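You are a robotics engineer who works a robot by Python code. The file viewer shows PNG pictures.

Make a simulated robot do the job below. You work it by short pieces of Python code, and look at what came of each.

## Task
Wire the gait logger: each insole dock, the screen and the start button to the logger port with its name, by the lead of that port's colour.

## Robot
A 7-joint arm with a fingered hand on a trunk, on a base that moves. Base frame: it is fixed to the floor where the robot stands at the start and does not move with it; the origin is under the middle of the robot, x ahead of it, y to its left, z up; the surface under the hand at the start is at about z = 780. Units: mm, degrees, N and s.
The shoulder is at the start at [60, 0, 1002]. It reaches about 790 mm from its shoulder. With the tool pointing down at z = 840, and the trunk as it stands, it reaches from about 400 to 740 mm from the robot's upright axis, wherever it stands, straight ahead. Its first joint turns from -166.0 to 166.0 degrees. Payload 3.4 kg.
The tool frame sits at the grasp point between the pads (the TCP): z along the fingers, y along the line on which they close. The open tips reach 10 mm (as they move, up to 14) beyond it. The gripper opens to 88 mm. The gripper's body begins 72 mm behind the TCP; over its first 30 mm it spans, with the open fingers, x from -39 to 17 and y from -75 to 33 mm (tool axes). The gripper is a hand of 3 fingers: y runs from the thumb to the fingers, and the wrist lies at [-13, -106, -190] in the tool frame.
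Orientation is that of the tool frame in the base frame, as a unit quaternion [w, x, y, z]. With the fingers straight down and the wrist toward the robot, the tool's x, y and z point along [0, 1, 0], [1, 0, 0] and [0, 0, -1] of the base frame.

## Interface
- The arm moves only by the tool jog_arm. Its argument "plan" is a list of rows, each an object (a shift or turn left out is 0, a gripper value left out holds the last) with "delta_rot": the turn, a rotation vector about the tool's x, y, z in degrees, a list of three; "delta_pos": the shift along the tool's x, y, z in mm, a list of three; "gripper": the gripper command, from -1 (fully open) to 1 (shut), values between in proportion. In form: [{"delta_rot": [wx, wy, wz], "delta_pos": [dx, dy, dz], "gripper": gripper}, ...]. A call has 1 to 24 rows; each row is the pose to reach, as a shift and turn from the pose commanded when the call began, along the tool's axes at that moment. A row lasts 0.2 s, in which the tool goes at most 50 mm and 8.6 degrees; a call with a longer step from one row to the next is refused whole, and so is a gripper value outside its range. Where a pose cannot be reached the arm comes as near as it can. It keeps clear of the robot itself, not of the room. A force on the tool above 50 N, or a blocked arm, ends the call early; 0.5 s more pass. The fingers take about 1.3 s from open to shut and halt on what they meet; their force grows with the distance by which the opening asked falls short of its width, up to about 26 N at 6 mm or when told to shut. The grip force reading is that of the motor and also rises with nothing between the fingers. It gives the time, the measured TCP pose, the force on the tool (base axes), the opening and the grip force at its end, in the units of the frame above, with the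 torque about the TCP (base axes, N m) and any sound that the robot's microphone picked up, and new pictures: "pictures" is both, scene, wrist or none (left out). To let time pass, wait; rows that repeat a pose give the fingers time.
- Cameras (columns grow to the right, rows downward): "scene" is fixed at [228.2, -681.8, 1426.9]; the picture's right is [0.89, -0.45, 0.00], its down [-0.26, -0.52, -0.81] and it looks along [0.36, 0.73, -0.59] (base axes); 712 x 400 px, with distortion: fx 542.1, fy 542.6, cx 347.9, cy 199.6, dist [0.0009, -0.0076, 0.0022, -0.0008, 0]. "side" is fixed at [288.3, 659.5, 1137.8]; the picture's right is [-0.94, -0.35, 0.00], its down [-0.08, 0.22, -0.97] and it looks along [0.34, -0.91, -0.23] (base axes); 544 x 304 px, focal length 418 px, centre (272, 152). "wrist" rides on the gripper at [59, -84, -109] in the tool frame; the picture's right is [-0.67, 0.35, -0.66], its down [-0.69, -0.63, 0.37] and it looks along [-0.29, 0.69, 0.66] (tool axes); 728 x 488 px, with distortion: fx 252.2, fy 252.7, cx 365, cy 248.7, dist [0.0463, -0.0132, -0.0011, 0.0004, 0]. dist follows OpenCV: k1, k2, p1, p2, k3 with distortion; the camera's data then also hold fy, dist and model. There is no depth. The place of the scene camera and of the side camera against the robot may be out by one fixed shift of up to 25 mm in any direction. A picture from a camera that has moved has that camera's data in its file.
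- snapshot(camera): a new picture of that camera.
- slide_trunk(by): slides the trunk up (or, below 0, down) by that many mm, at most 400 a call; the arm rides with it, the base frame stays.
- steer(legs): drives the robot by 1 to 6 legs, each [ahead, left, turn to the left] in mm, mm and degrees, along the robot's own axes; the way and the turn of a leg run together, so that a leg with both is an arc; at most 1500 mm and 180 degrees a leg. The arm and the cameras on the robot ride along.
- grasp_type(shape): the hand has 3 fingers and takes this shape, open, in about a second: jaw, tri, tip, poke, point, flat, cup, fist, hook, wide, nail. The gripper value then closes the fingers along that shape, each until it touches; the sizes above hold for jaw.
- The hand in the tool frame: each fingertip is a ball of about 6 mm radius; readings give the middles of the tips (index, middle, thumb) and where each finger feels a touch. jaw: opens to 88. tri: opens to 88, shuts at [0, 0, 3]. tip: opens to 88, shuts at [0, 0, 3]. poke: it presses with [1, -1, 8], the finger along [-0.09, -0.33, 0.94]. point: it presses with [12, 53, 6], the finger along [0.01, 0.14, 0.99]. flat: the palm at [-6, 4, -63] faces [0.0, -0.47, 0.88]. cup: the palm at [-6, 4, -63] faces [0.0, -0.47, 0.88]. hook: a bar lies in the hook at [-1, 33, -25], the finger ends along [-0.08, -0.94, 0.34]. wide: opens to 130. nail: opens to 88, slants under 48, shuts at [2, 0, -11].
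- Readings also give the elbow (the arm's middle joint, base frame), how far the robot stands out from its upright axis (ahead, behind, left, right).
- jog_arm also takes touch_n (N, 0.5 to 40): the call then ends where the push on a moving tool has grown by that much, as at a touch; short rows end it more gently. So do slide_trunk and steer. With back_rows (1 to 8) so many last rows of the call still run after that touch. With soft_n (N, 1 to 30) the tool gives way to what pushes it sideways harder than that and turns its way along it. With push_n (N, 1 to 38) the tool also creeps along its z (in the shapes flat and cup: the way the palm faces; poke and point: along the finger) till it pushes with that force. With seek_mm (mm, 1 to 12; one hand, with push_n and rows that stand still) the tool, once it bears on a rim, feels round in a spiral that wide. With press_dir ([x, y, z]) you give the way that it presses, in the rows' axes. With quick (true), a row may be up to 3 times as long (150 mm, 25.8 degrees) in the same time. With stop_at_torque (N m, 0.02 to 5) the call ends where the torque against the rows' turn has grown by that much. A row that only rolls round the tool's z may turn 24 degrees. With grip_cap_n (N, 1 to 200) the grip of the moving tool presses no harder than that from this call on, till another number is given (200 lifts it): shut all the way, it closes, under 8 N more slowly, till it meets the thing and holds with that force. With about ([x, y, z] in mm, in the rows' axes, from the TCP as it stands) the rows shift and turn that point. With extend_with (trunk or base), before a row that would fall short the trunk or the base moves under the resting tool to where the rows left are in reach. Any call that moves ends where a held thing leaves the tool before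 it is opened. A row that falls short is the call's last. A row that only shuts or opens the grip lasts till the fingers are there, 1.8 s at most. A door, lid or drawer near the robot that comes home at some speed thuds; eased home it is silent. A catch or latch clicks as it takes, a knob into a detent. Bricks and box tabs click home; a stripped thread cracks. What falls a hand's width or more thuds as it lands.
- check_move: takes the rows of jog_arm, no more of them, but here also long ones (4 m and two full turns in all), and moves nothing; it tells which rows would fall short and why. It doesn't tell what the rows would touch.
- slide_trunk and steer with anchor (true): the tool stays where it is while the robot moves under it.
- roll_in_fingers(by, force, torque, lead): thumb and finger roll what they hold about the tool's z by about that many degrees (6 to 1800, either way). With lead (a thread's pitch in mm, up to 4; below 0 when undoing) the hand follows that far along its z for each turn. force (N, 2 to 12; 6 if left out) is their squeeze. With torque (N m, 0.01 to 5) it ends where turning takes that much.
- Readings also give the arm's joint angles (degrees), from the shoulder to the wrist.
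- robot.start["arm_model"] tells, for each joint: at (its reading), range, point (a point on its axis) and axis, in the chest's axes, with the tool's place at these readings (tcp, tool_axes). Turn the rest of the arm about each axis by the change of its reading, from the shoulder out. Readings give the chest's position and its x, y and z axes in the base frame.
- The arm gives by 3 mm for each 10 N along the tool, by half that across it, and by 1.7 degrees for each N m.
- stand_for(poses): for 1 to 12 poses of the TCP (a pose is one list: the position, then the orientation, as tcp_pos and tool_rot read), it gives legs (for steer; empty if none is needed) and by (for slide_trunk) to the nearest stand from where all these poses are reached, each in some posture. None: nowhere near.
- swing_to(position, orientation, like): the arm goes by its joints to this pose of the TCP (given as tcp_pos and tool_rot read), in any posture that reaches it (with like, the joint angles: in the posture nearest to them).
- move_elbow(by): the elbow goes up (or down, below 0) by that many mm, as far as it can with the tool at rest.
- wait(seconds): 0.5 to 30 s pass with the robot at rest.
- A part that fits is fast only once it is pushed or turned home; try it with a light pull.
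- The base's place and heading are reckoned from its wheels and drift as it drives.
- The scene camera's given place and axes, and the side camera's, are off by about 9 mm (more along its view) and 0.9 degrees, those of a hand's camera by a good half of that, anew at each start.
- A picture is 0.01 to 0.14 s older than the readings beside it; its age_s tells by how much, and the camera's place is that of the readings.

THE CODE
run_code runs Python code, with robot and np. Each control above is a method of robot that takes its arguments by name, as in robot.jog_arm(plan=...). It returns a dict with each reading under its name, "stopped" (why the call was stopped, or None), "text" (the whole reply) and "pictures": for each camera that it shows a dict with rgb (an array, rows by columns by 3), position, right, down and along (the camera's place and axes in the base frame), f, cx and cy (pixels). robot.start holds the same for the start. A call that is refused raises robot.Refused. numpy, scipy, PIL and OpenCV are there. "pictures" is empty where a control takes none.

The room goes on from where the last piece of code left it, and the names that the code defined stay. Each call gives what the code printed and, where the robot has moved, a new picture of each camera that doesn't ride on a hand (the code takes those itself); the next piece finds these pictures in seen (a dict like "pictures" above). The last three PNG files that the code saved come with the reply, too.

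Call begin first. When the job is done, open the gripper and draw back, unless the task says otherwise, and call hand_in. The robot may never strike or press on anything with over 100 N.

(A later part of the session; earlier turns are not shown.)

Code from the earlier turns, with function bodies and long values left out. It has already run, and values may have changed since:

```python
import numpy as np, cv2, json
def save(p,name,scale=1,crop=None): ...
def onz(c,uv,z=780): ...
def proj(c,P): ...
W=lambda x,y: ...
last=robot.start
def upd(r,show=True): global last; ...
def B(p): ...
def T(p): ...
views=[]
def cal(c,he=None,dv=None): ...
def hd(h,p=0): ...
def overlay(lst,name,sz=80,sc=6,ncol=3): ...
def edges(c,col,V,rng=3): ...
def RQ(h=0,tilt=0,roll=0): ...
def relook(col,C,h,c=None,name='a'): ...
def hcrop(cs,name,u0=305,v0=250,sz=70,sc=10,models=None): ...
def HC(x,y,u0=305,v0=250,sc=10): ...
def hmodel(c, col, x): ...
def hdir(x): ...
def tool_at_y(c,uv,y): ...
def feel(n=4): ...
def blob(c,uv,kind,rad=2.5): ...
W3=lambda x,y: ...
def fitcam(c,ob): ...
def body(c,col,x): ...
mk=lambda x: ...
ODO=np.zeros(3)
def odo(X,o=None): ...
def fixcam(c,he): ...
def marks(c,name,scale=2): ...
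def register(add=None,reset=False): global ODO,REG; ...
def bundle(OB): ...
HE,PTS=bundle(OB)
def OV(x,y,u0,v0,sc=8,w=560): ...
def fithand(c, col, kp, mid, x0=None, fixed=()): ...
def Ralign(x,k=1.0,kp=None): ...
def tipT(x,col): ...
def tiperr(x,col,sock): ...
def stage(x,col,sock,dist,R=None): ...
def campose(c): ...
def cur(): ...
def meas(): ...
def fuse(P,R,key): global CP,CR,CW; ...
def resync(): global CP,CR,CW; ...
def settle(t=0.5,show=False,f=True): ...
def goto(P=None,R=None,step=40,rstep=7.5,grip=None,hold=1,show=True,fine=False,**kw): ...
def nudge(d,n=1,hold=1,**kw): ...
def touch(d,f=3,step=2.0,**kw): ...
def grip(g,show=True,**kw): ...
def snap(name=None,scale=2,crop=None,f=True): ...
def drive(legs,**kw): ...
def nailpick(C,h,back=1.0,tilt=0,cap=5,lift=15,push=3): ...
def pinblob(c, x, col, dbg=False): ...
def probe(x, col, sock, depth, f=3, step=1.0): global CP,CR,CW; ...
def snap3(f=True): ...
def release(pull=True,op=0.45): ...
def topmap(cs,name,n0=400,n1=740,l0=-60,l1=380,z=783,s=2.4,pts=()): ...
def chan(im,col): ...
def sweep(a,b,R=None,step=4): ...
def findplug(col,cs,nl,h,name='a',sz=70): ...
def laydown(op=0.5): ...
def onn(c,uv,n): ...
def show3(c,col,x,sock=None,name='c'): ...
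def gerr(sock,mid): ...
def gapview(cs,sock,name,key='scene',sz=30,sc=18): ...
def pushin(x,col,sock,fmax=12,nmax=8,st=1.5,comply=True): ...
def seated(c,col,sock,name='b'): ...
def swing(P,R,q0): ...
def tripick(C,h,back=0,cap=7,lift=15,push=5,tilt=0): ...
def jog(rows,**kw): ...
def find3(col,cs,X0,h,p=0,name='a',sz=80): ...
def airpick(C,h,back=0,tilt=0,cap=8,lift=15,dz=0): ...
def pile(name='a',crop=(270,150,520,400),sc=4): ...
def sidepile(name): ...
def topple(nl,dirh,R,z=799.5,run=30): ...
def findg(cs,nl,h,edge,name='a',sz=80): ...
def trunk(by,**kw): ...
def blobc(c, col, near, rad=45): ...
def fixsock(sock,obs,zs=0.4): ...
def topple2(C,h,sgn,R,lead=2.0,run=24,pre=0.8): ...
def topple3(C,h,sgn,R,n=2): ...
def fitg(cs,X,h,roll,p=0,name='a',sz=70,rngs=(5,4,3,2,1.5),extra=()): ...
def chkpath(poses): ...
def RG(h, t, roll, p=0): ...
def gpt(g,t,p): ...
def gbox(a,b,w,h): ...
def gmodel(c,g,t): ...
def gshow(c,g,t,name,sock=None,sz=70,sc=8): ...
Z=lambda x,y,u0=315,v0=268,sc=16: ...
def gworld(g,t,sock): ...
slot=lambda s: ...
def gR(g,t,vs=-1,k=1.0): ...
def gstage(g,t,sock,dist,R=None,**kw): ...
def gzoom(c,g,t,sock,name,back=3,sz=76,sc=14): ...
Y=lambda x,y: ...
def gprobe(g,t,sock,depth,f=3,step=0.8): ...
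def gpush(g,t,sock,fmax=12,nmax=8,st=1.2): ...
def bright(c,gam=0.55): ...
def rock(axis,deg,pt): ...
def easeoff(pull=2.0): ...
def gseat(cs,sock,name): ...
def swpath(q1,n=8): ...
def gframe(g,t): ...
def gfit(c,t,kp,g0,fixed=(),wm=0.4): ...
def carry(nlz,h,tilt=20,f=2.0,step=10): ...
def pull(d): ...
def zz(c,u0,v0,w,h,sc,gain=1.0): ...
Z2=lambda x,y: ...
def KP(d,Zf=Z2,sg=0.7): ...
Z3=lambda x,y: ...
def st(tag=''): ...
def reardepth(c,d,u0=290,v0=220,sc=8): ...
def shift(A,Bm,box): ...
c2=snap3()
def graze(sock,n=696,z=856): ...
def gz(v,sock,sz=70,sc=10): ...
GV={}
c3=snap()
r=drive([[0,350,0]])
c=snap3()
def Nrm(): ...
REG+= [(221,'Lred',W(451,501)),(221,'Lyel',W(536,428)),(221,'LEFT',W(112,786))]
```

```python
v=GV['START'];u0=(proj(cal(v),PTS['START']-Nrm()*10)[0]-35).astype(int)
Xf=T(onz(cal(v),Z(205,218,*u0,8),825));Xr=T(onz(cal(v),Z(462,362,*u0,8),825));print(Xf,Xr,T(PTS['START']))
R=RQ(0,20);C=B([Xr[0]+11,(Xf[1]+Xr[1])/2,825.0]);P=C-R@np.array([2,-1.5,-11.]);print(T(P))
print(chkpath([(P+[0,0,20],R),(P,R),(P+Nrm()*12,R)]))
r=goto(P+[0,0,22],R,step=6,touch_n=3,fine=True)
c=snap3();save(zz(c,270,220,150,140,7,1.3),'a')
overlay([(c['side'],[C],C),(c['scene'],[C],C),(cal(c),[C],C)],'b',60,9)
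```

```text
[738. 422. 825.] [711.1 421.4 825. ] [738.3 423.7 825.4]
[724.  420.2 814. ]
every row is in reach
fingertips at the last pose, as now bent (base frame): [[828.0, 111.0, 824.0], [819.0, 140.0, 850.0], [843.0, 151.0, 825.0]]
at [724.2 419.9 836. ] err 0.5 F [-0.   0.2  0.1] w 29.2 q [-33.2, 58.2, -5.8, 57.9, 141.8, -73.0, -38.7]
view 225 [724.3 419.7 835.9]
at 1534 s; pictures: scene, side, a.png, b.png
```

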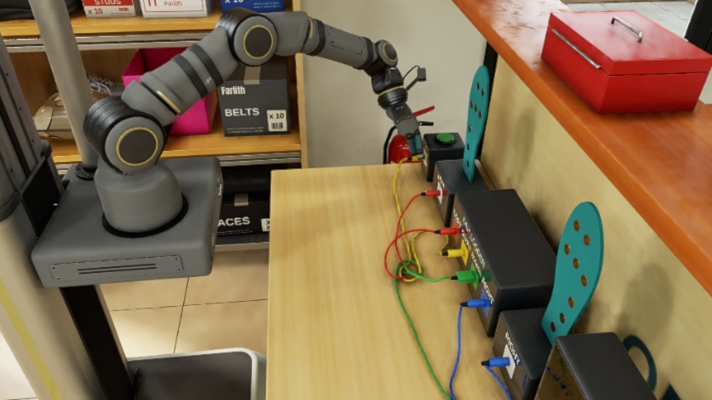

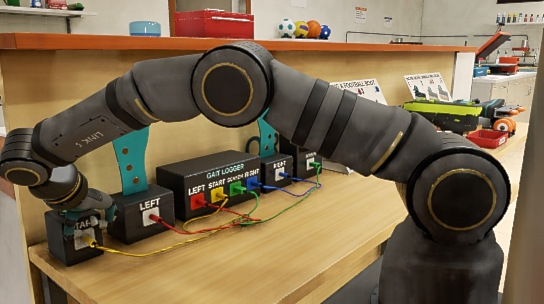

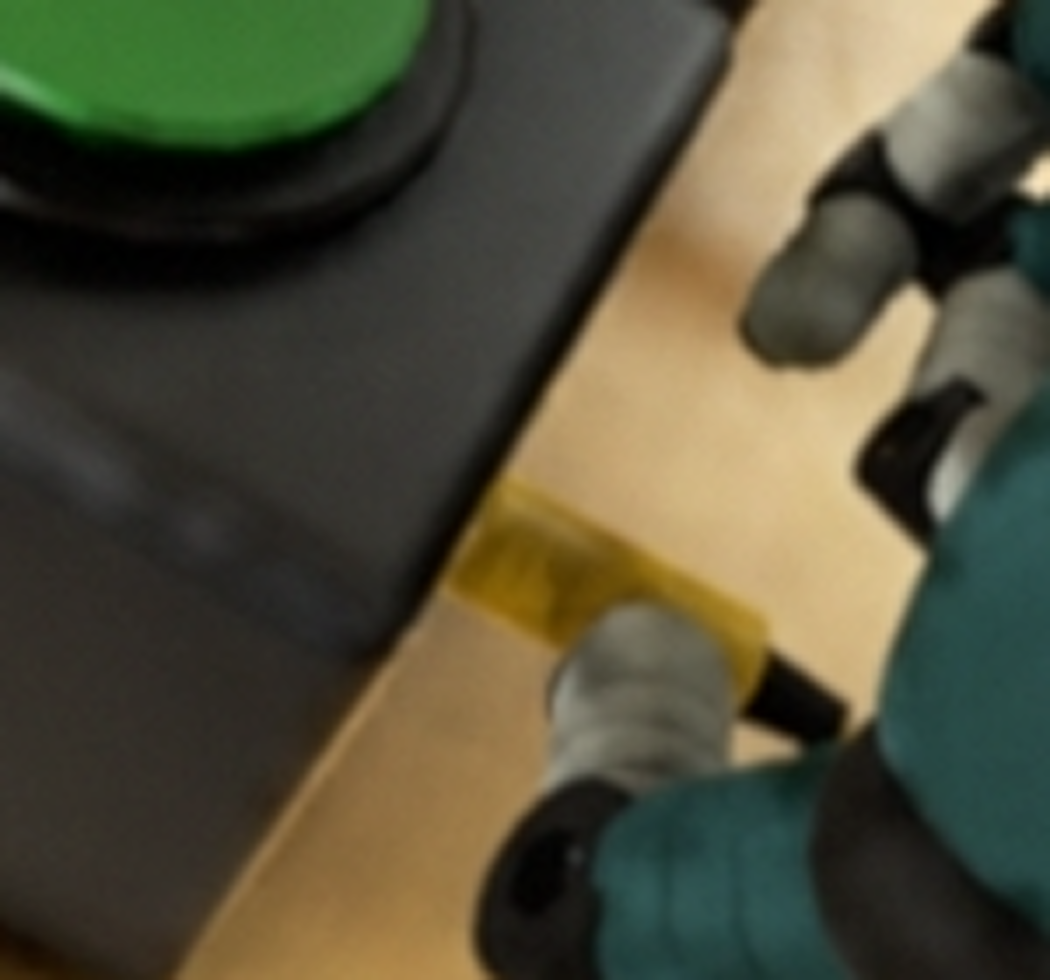

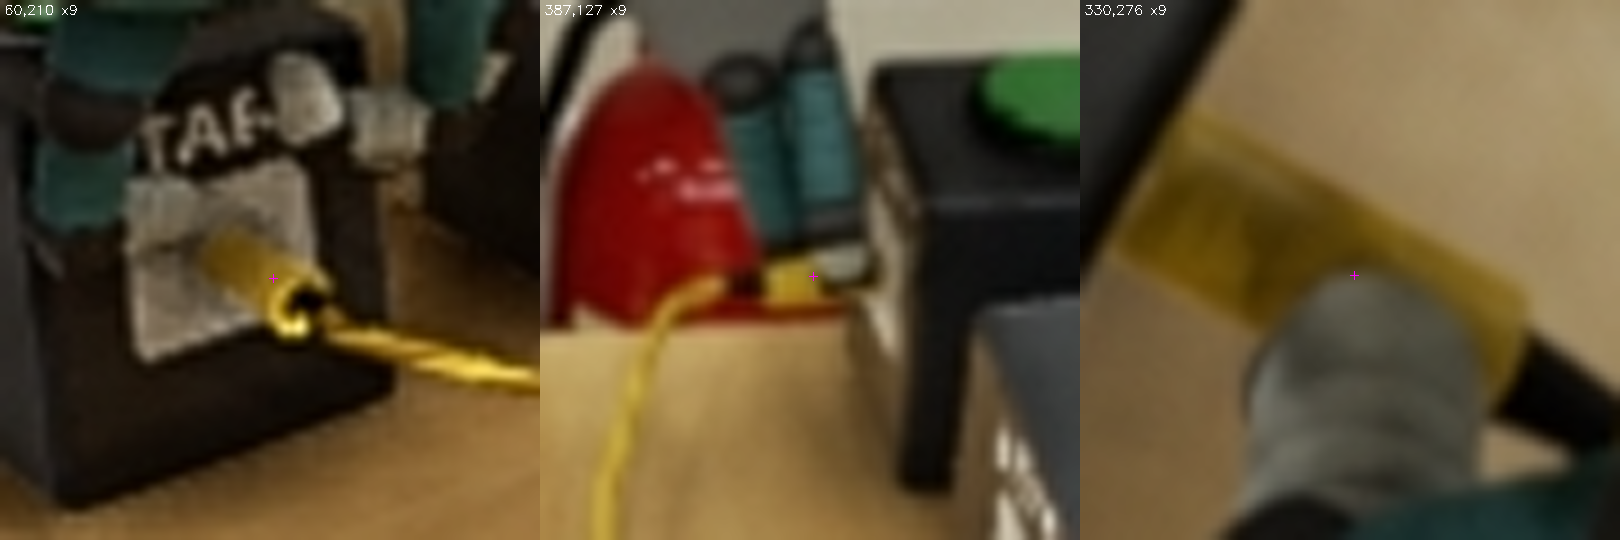

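```python
nudge([-2.5,0,0],1,1)
r=touch(B([0,0,-21.7]),2.5,2.0);settle();st()
c=snap3();overlay([(c['side'],[C],C),(c['scene'],[C],C),(cal(c),[C],C)],'b',60,9)
grip(1,grip_cap_n=4);settle();st();print(last.get('touch'),last['fingertips'])
c=snap3();overlay([(c['side'],[C],C),(c['scene'],[C],C),(cal(c),[C],C)],'a',60,9)
```

```text
touch [723.7 418.4 814.8] F [-0.2 -0.2 -0.1] stop None
 [723.6 418.2 814.6] cmd [722.1 419.5 814.3] F [ 0.  -0.3  0.3] [1.1, 21.1, -9.3] [0.7, -22.3, -11.3] 0.0
view 226 [722.  419.5 814.4]
grip 7.6 4.0 None
 [723.6 418.2 814.6] cmd [722.  419.5 814.4] F [-0.2  0.5  0.3] [3.6, 7.4, -10.1] [1.9, -13.2, -12.2] 4.3
[[2.8, 3.5, -9.1], None, [2.7, -9.4, -11.4]] [[3.6, 7.4, -10.1], [-7.1, -2.2, -46.5], [1.9, -13.2, -12.2]]
view 227 [722.  419.5 814.4]
at 1541 s; pictures: scene, side, b.png, a.png
```

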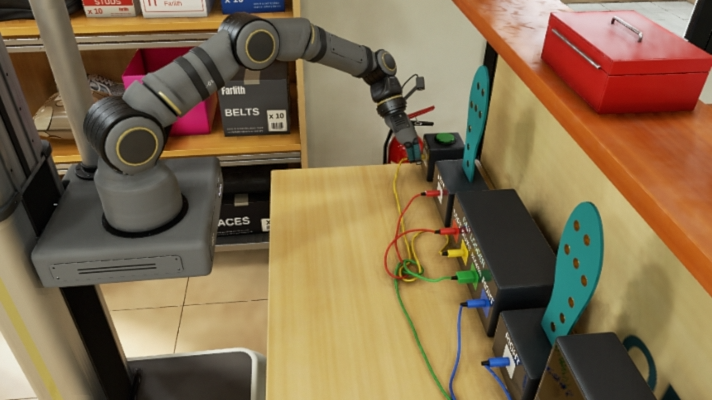

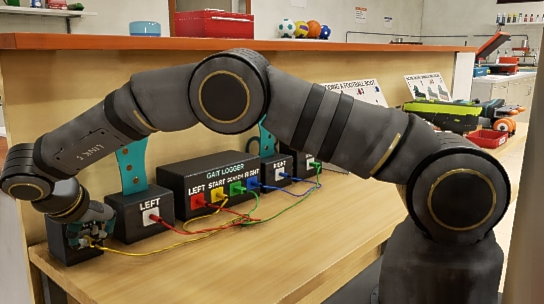

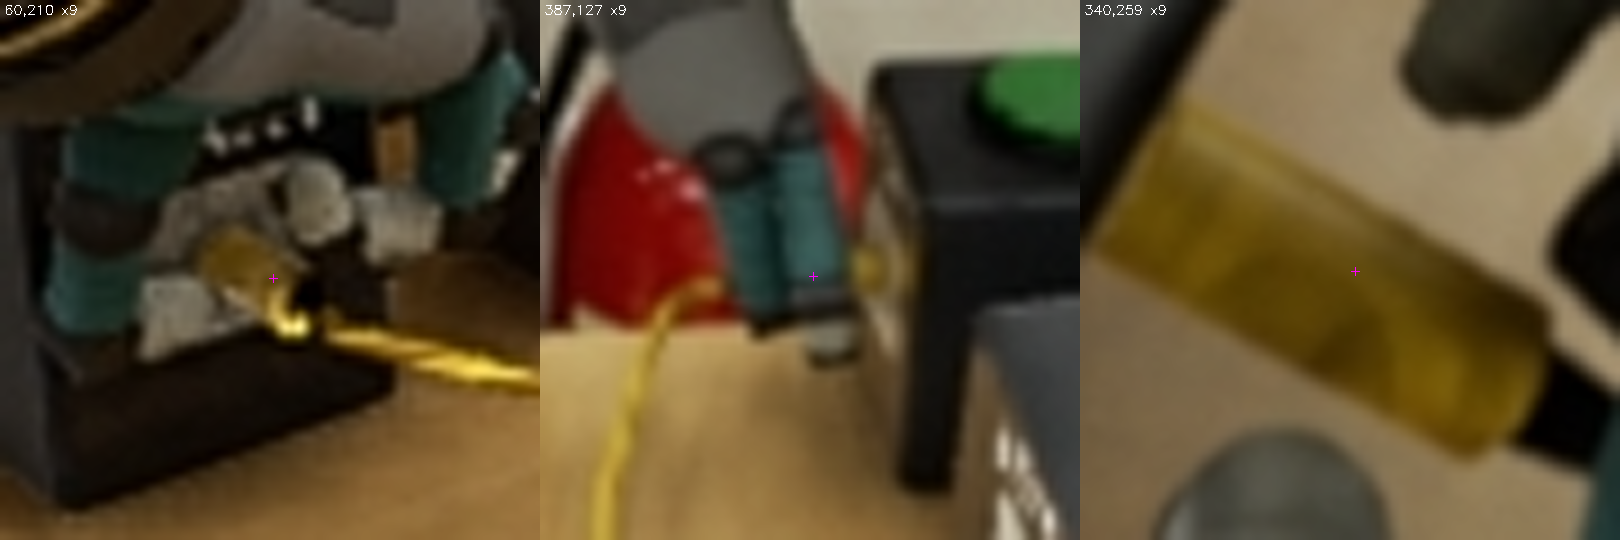

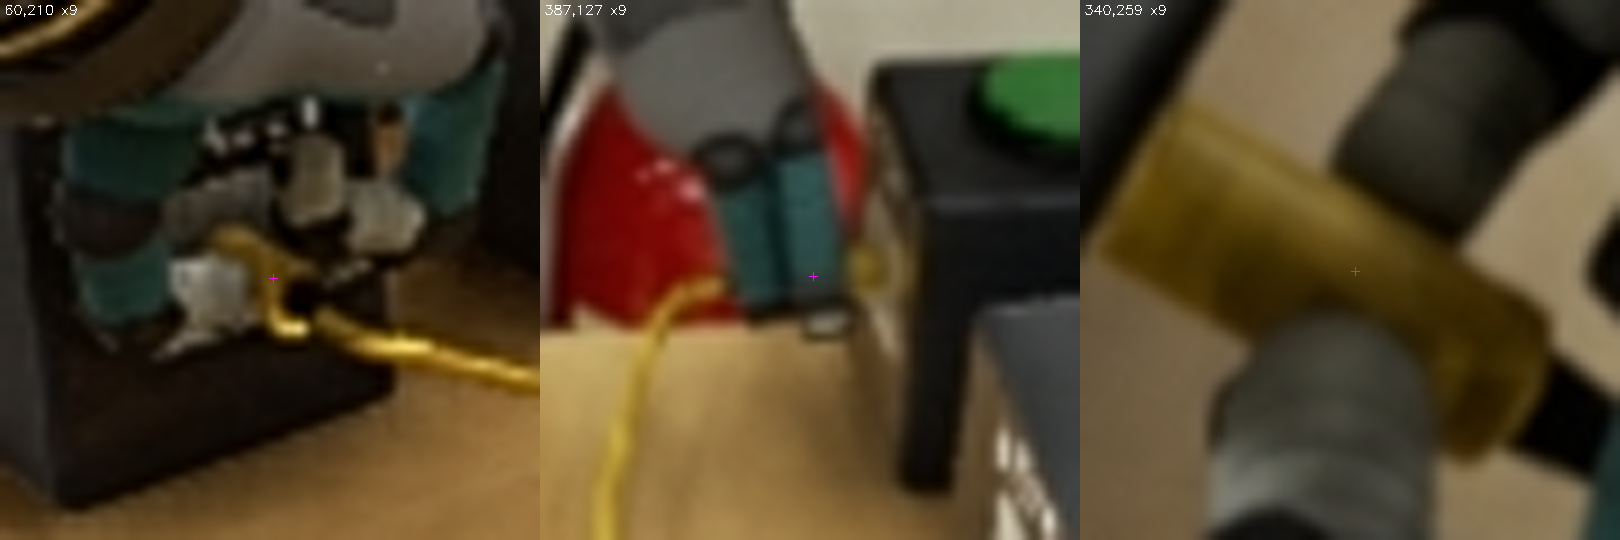

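```python
grip(1,grip_cap_n=22);settle();st()
ref=views[224]['scene']['rgb'] if 'scene' in views[224] else c['scene']['rgb']
nudge(T(Nrm()*3),3,2);st()
for k in range(9):
    F=T(last['mean force'])
    if -F[0]>13.8: break
    lat=np.r_[0,np.clip(F[1:]*0.2,-.4,.4)*(abs(F[1:])>1.2)]
    r=nudge(T(Nrm()*1.1)+lat,1,2);st(r.get('heard'))
    if -T(last['mean force'])[0]>9:
        sh=shift(ref,robot.snapshot(camera='scene')['pictures']['scene']['rgb'],(432,124,470,156));print(sh)
        if np.abs(sh[0]).max()>0.7: break
        nudge([0,0,0],1,2)
c=snap3();overlay([(c['side'],[C],C),(c['scene'],[C],C),(cal(c),[C],C)],'a',60,9)
```

```text
grip 4.2 21.4 None
 [723.7 418.1 814.8] cmd [722.  419.5 814.4] F [0.4 0.3 0.5] [3.2, 6.5, -9.5] [0.5, -12.6, -11.6] 21.6
 [724.3 418.2 814.8] cmd [725.  419.5 814.4] F [-6.   0.4 -0. ] [3.2, 6.5, -9.5] [0.5, -12.6, -11.6] 22.0
None [724.  419.9 814.7] cmd [726.1 419.5 814.4] F [-7.  -0.8  0.9] [3.2, 6.5, -9.5] [0.5, -12.6, -11.6] 22.2
None [724.5 419.5 814.3] cmd [727.2 419.5 814.4] F [-9.7  0.1  0.9] [3.2, 6.5, -9.5] [0.0, -12.0, -11.7] 22.3
(array([-0.,  0.], dtype=float32), 1.0)
None [725.  419.3 814.6] cmd [728.3 419.5 814.4] F [-10.1   0.9   0.2] [3.2, 6.5, -9.5] [0.6, -12.0, -11.6] 21.9
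(array([-0.,  0.], dtype=float32), 1.0)
None [725.4 419.3 814.1] cmd [729.4 419.5 814.7] F [-12.9   0.5   1. ] [3.2, 6.5, -9.5] [0.6, -12.0, -11.6] 21.9
(array([-0.,  0.], dtype=float32), 1.0)
None [725.9 419.4 814.1] cmd [730.5 419.5 814.7] F [-15.5   1.    0.6] [3.2, 6.5, -9.5] [0.6, -12.0, -11.6] 22.0
(array([-0.,  0.], dtype=float32), 1.0)
resync [-4.5 -0.1 -0.6]
view 228 [725.4 419.  815. ]
at 1550 s; pictures: scene, side, a.png
```

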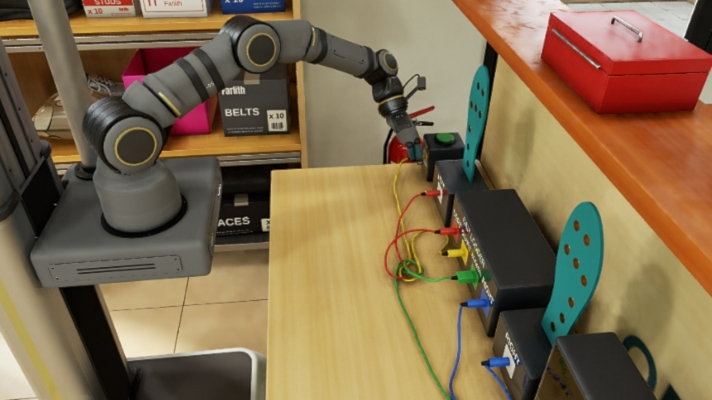

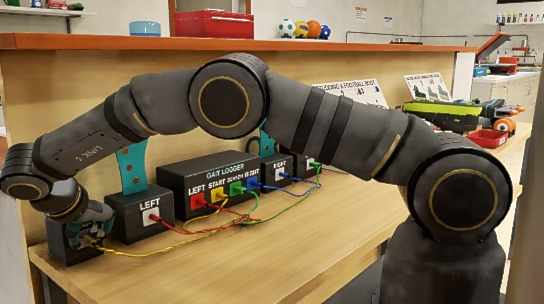

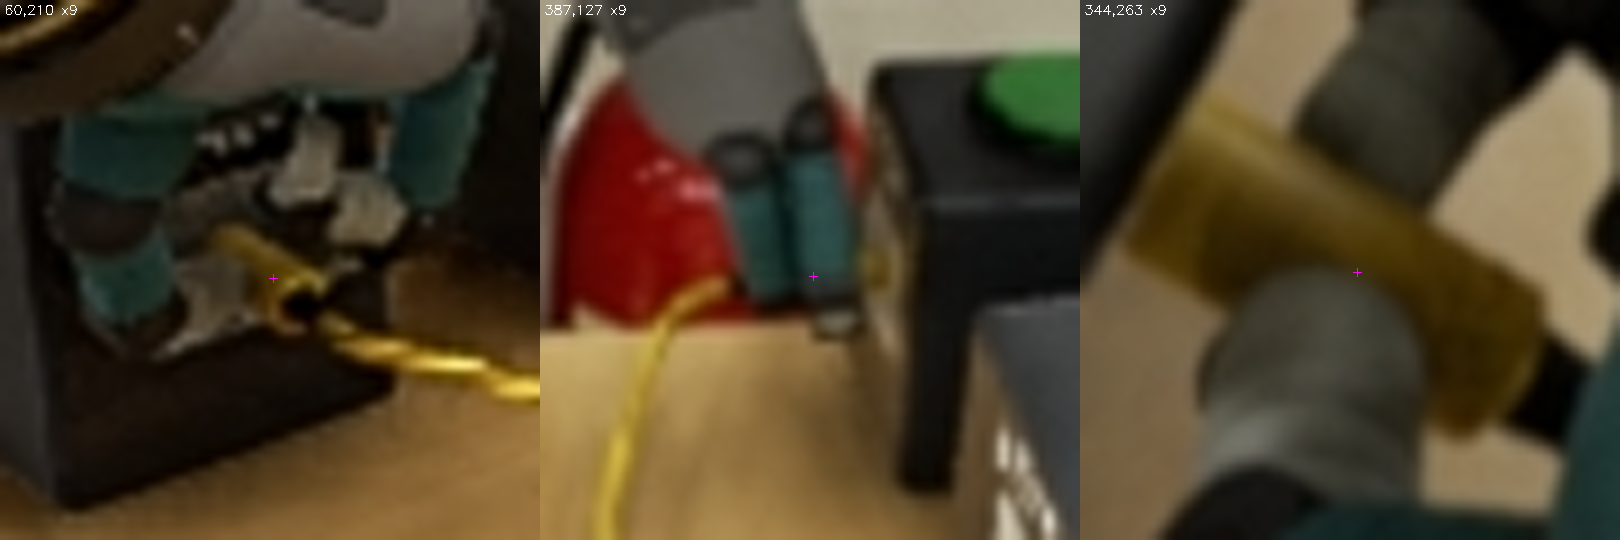

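```python
nudge([0,0,0],1,2);st()
for k in range(8):
    F=T(last['mean force'])
    if F[0]>-4: break
    nudge(T(-Nrm()*1.3),1,2);st()
r=jog([{'gripper':g_} for g_ in (0.8,0.65,0.5,0.35,0.3,0.3,0.3)]);st();resync()
r=touch(B([-3,0,24]),3,2.5)
if not r['stopped']:
    r=goto(B([705,428,858]),None,step=8,touch_n=3)
    v2=graze('START',z=858)
    save(np.hstack([gz(v,'START',70,10),gz(v2,'START',70,10)]),'a')
```

```text
[725.9 419.3 814.1] cmd [725.4 419.  815. ] F [-15.9   0.9   1.3] [3.2, 6.5, -9.5] [0.6, -12.0, -11.6] 21.8
 [725.8 419.4 814.2] cmd [724.1 419.  815. ] F [-13.1   1.    2. ] [3.2, 6.5, -9.5] [0.6, -12.0, -11.6] 21.6
 [725.9 419.4 814.6] cmd [722.8 419.  815. ] F [-9.7  1.9  1.2] [3.2, 6.5, -9.5] [2.3, -12.6, -10.6] 22.7
 [725.4 419.4 814.6] cmd [721.5 419.  815. ] F [-7.   0.8  1.6] [3.2, 6.5, -9.5] [2.3, -12.6, -10.6] 22.5
 [725.3 419.6 814.5] cmd [720.2 419.  815. ] F [-5.5  1.   1.2] [3.2, 6.5, -9.5] [2.3, -12.6, -10.6] 22.0
 [724.7 420.2 814.6] cmd [718.9 419.  815. ] F [-3.8  0.1  1.3] [3.2, 6.5, -9.5] [2.6, -12.2, -10.7] 22.0
 [723.5 419.1 814.4] cmd [718.9 419.  815. ] F [-0.4 -0.1  0.4] [1.8, 22.0, -10.1] [1.4, -21.0, -12.1] 0.0
touch [722.  420.3 839.1] F [-0.1  0.3  0. ] stop None
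at [705.5 429.  858.5] err 1.2 F [0.6 0.2 0. ] w 30.4 q [-34.3, 52.9, -4.0, 63.0, 140.6, -74.7, -37.0]
at [702.4 430.1 858.2] err 0.7 F [ 0.2 -0.   0.1] w 30.4 q [-34.6, 52.3, -3.9, 64.0, 140.5, -74.6, -36.5]
view 229 [702.5 430.1 857.9]
at 1564 s; pictures: scene, side, a.png
```

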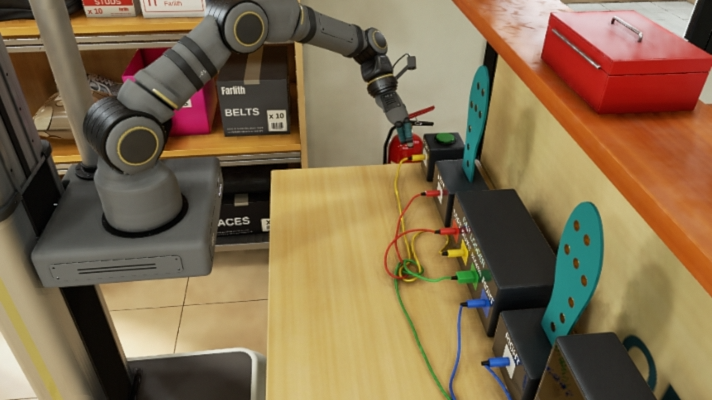

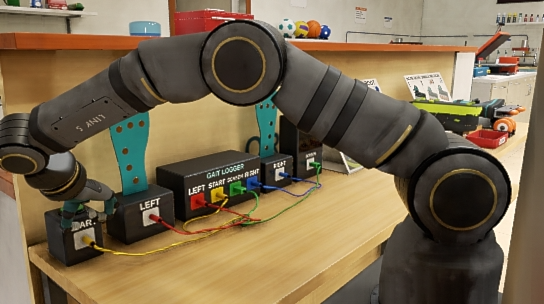

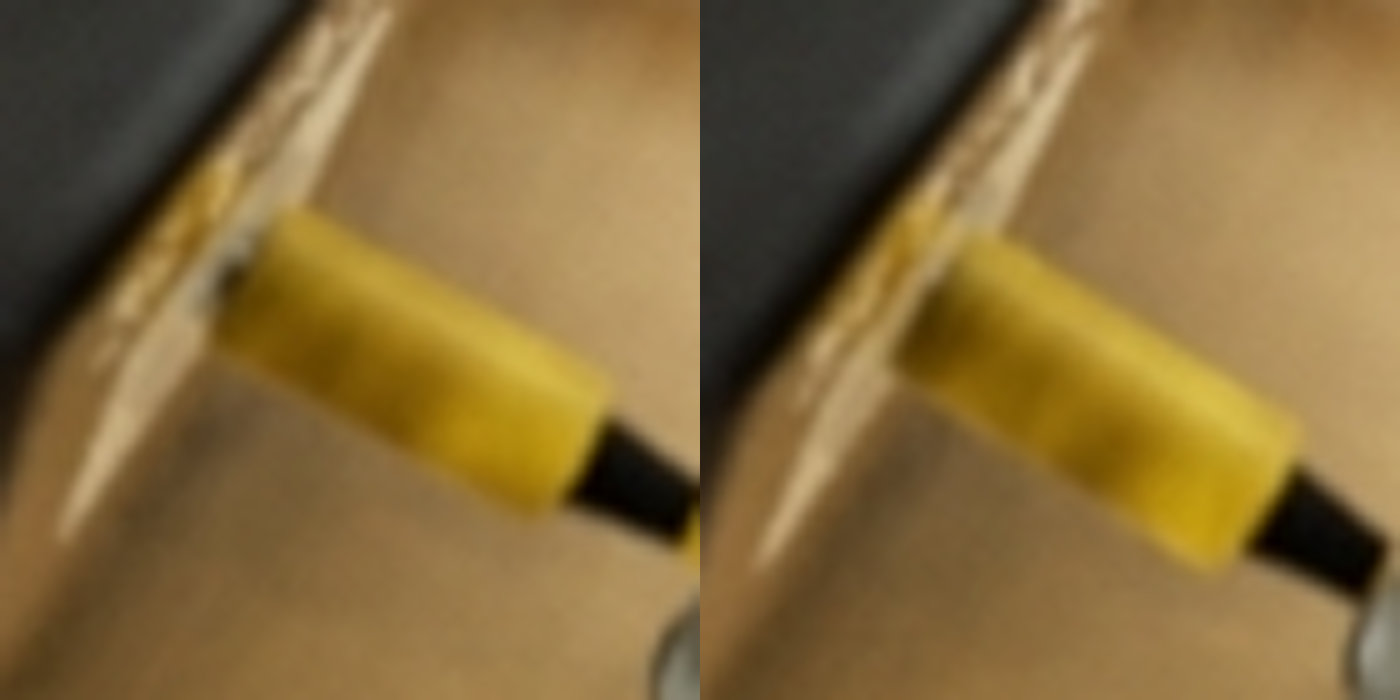

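```python
r=goto(B([640,400,920]),RQ(0,20),step=25,touch_n=4)
print(chkpath([(B([540,260,980]),RQ(30,15))]))
r=goto(B([540,260,980]),RQ(30,15),step=30)
grip(-1)
upd(robot.wait(seconds=5),False)
c=snap3();save(c,'a',2);save(c['side'],'b',4,(30,70,370,290));save(c['scene'],'c',3,(330,100,640,400));print(T(last['mean force']),last['gripper_width'],last.get('heard'))
```

```text
at [640.2 399.8 920.5] err 0.6 F [-0.2  0.2  0. ] w 30.4 q [-35.9, 30.7, -3.1, 87.6, 138.9, -74.0, -33.9]
every row is in reach
fingertips at the last pose, as now bent (base frame): [[599.0, 28.0, 989.0], [580.0, 50.0, 1016.0], [591.0, 72.0, 991.0]]
at [540.3 259.5 979.5] err 0.7 F [-0.2 -0.2  0.2] w 30.4 q [-29.8, -16.3, -13.6, 132.1, 130.7, -51.0, -70.9]
grip 80.4 0.0 None
view 230 [540.1 259.2 979.3]
[ 0.3  0.3 -0.3] 80.4 None
at 1582 s; pictures: scene, side, a.png, b.png, c.png
```

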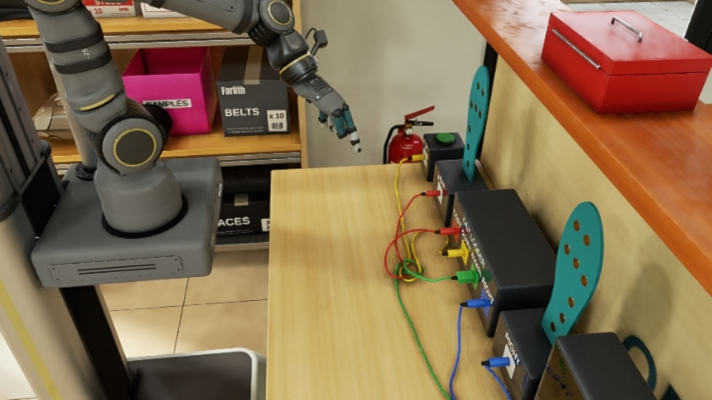

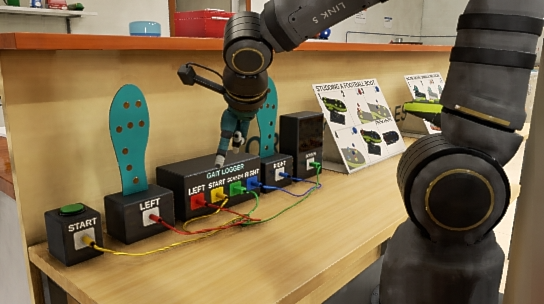

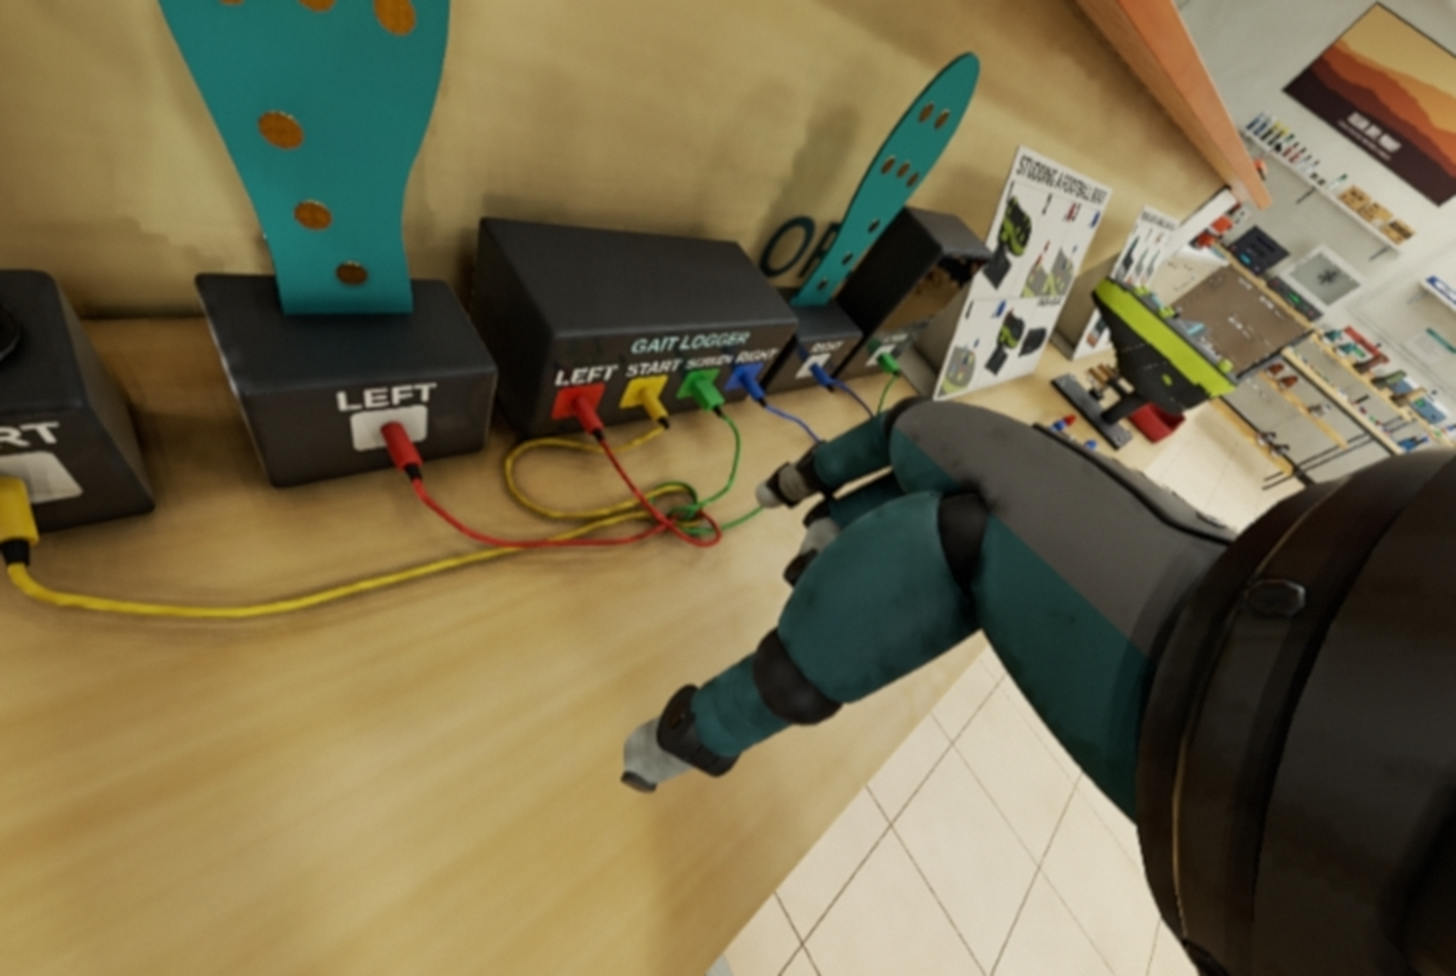

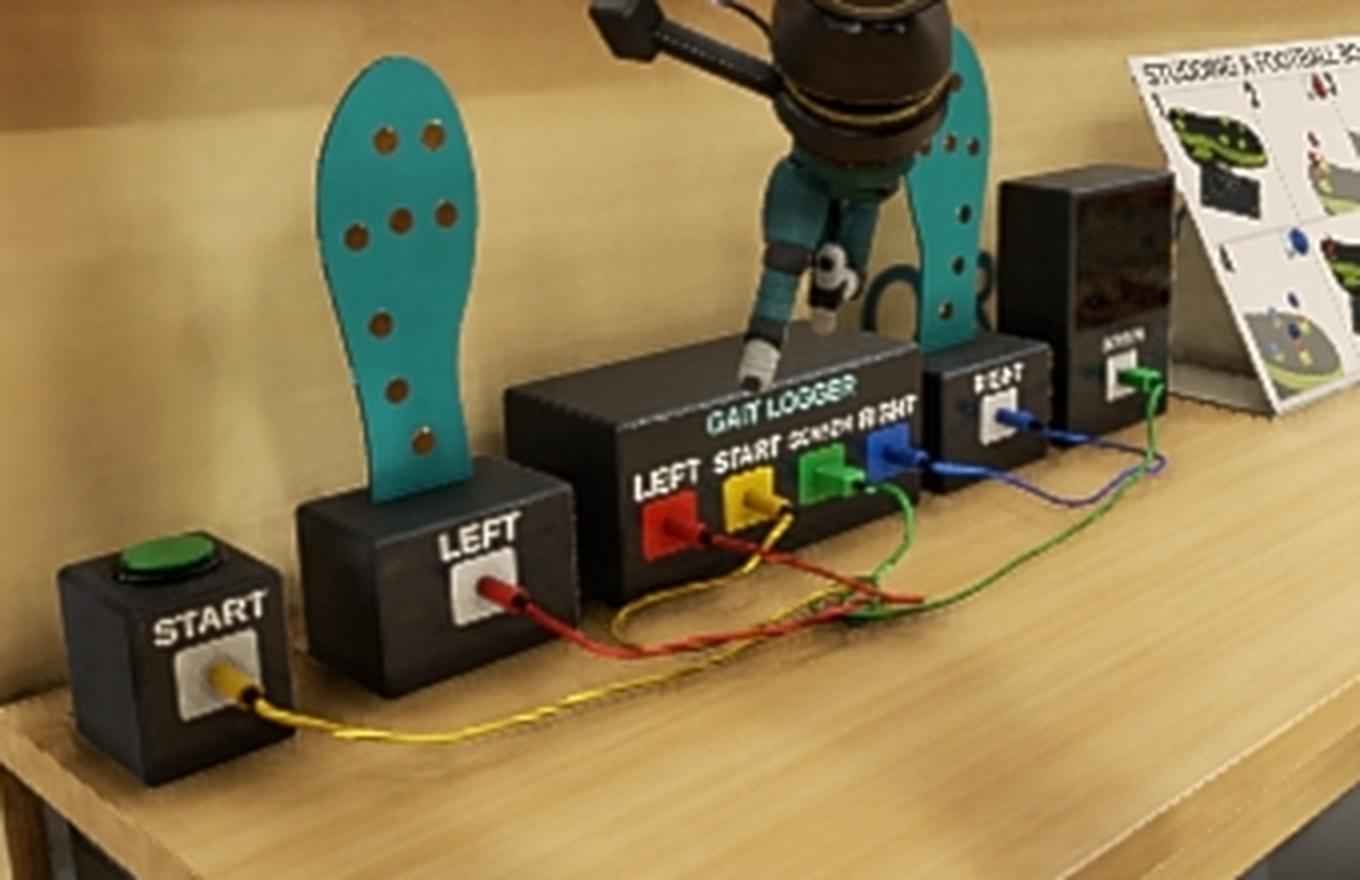

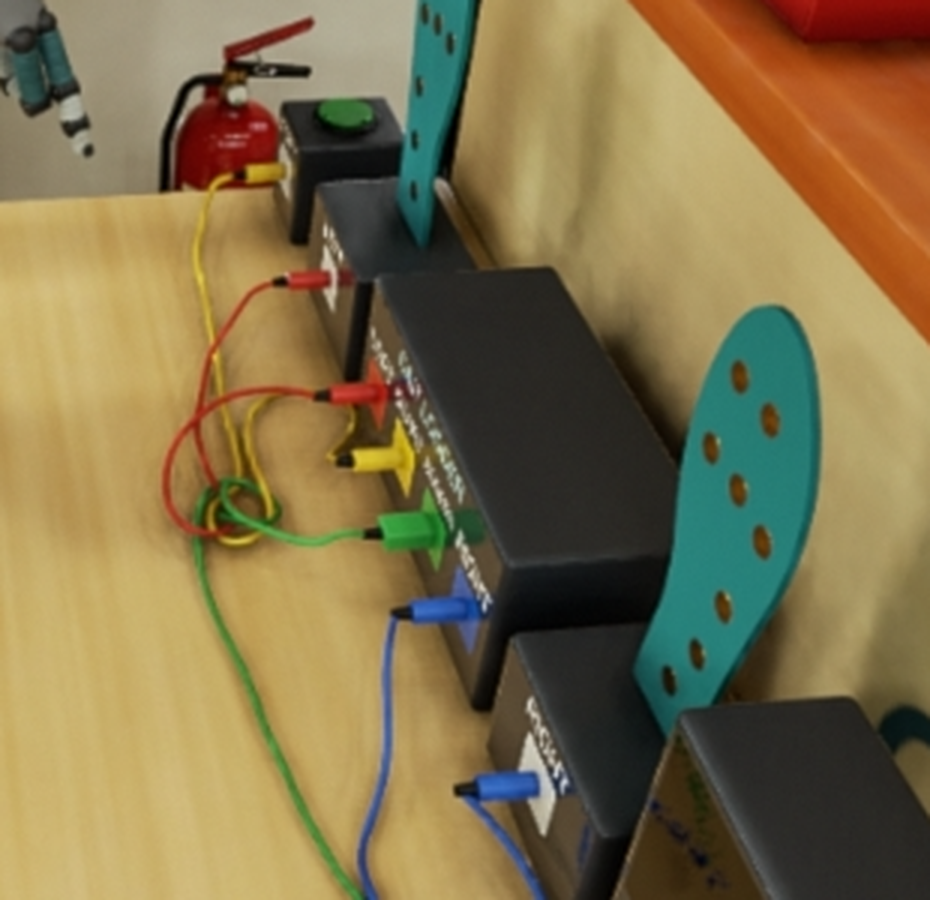

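```python
s0=robot.start['pictures']
save(np.vstack([cv2.resize(s0['scene']['rgb'],None,fx=1.5,fy=1.5),cv2.resize(c['scene']['rgb'],None,fx=1.5,fy=1.5)]),'a')
if 'side' in s0: save(np.vstack([cv2.resize(s0['side']['rgb'],None,fx=2,fy=2),cv2.resize(c['side']['rgb'],None,fx=2,fy=2)]),'b')
```

```text
at 1582 s; pictures: a.png, b.png
```

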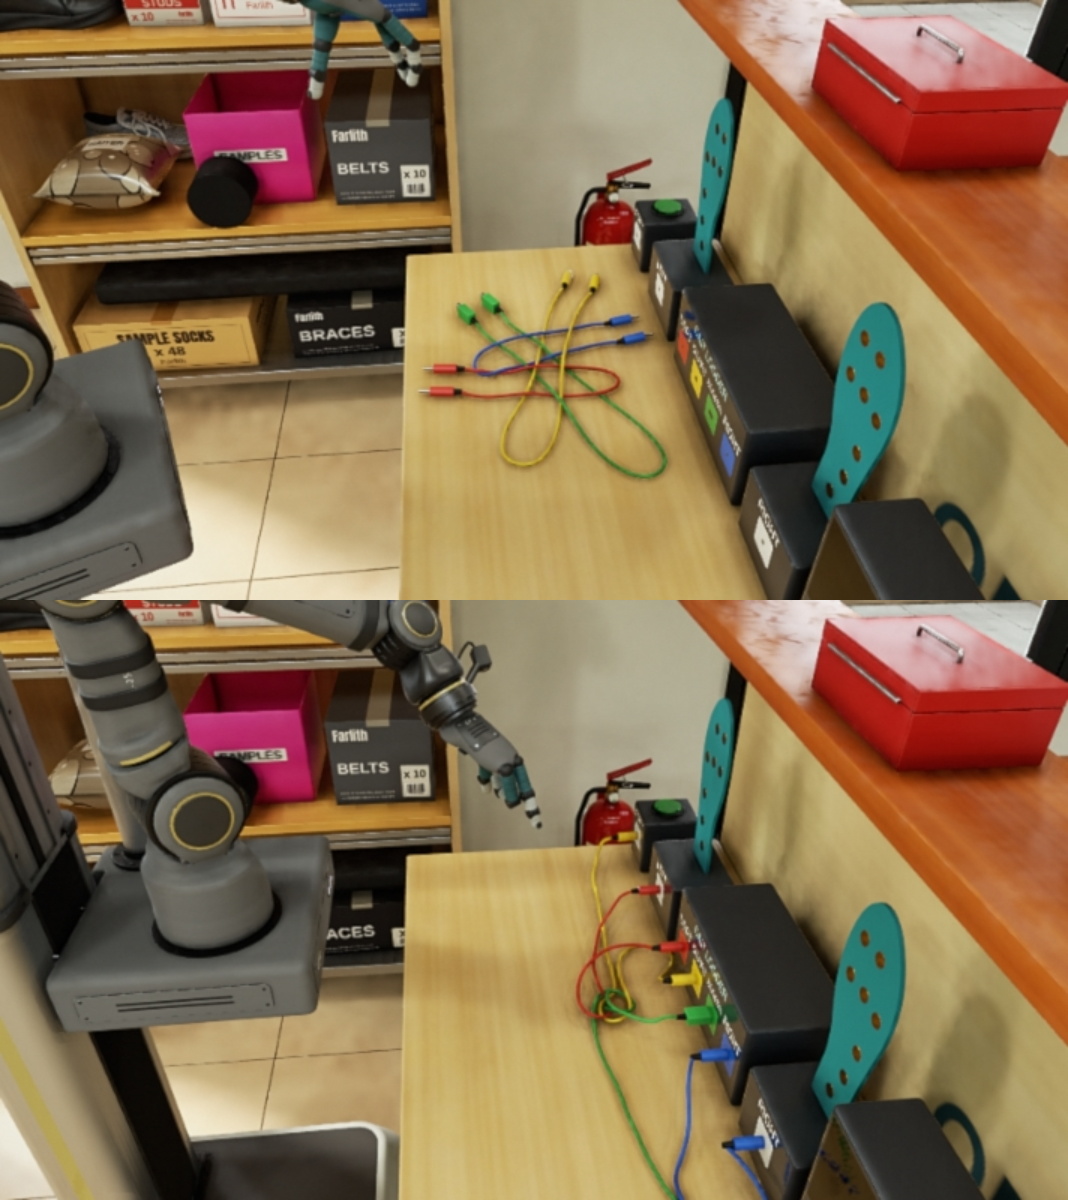

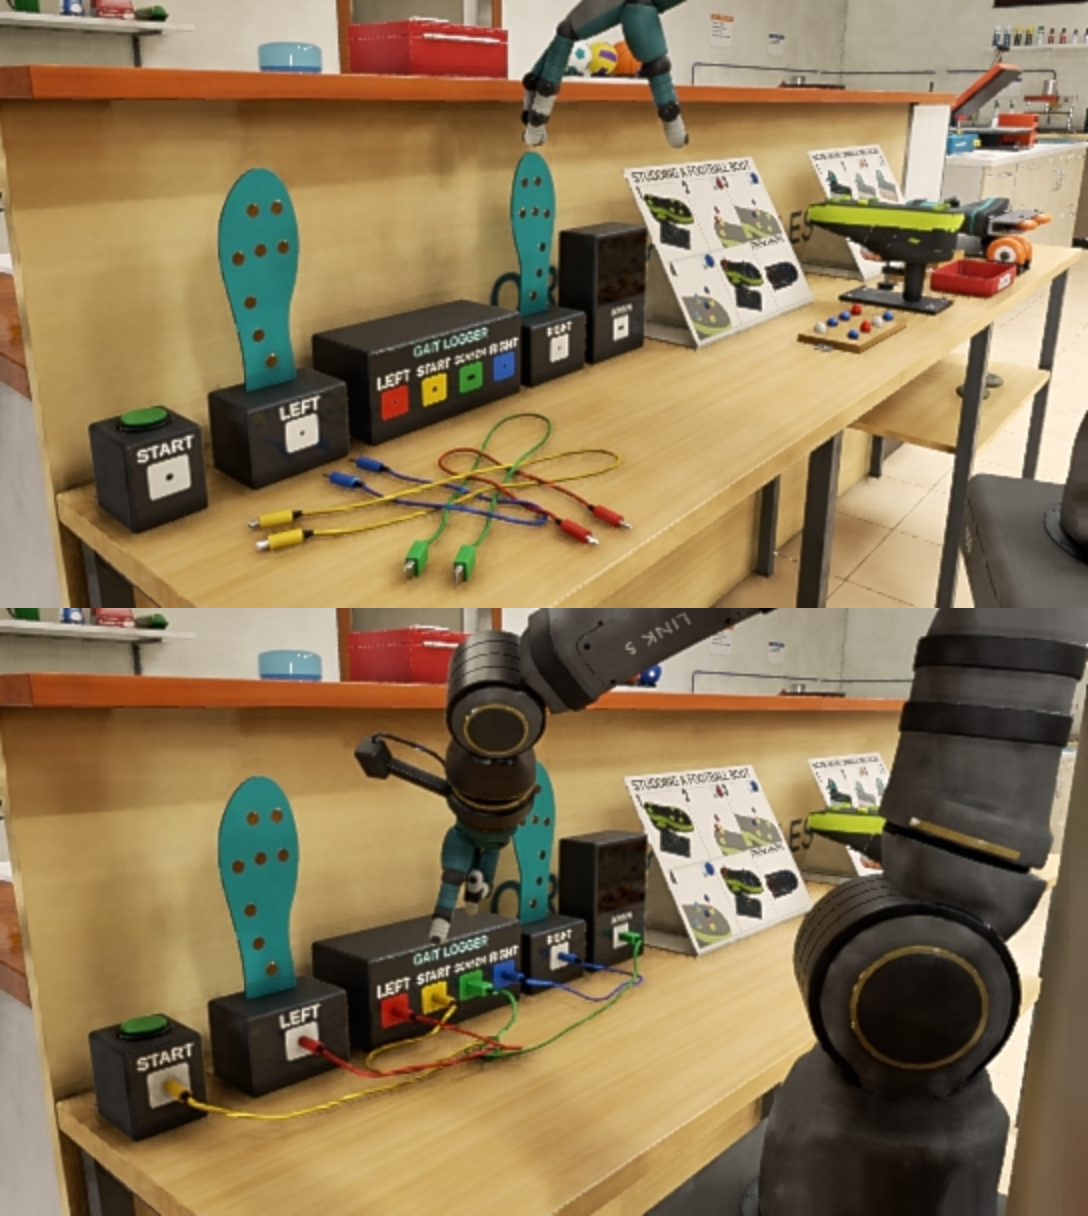

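Request:
hand_in()

```text
Handed in.
```

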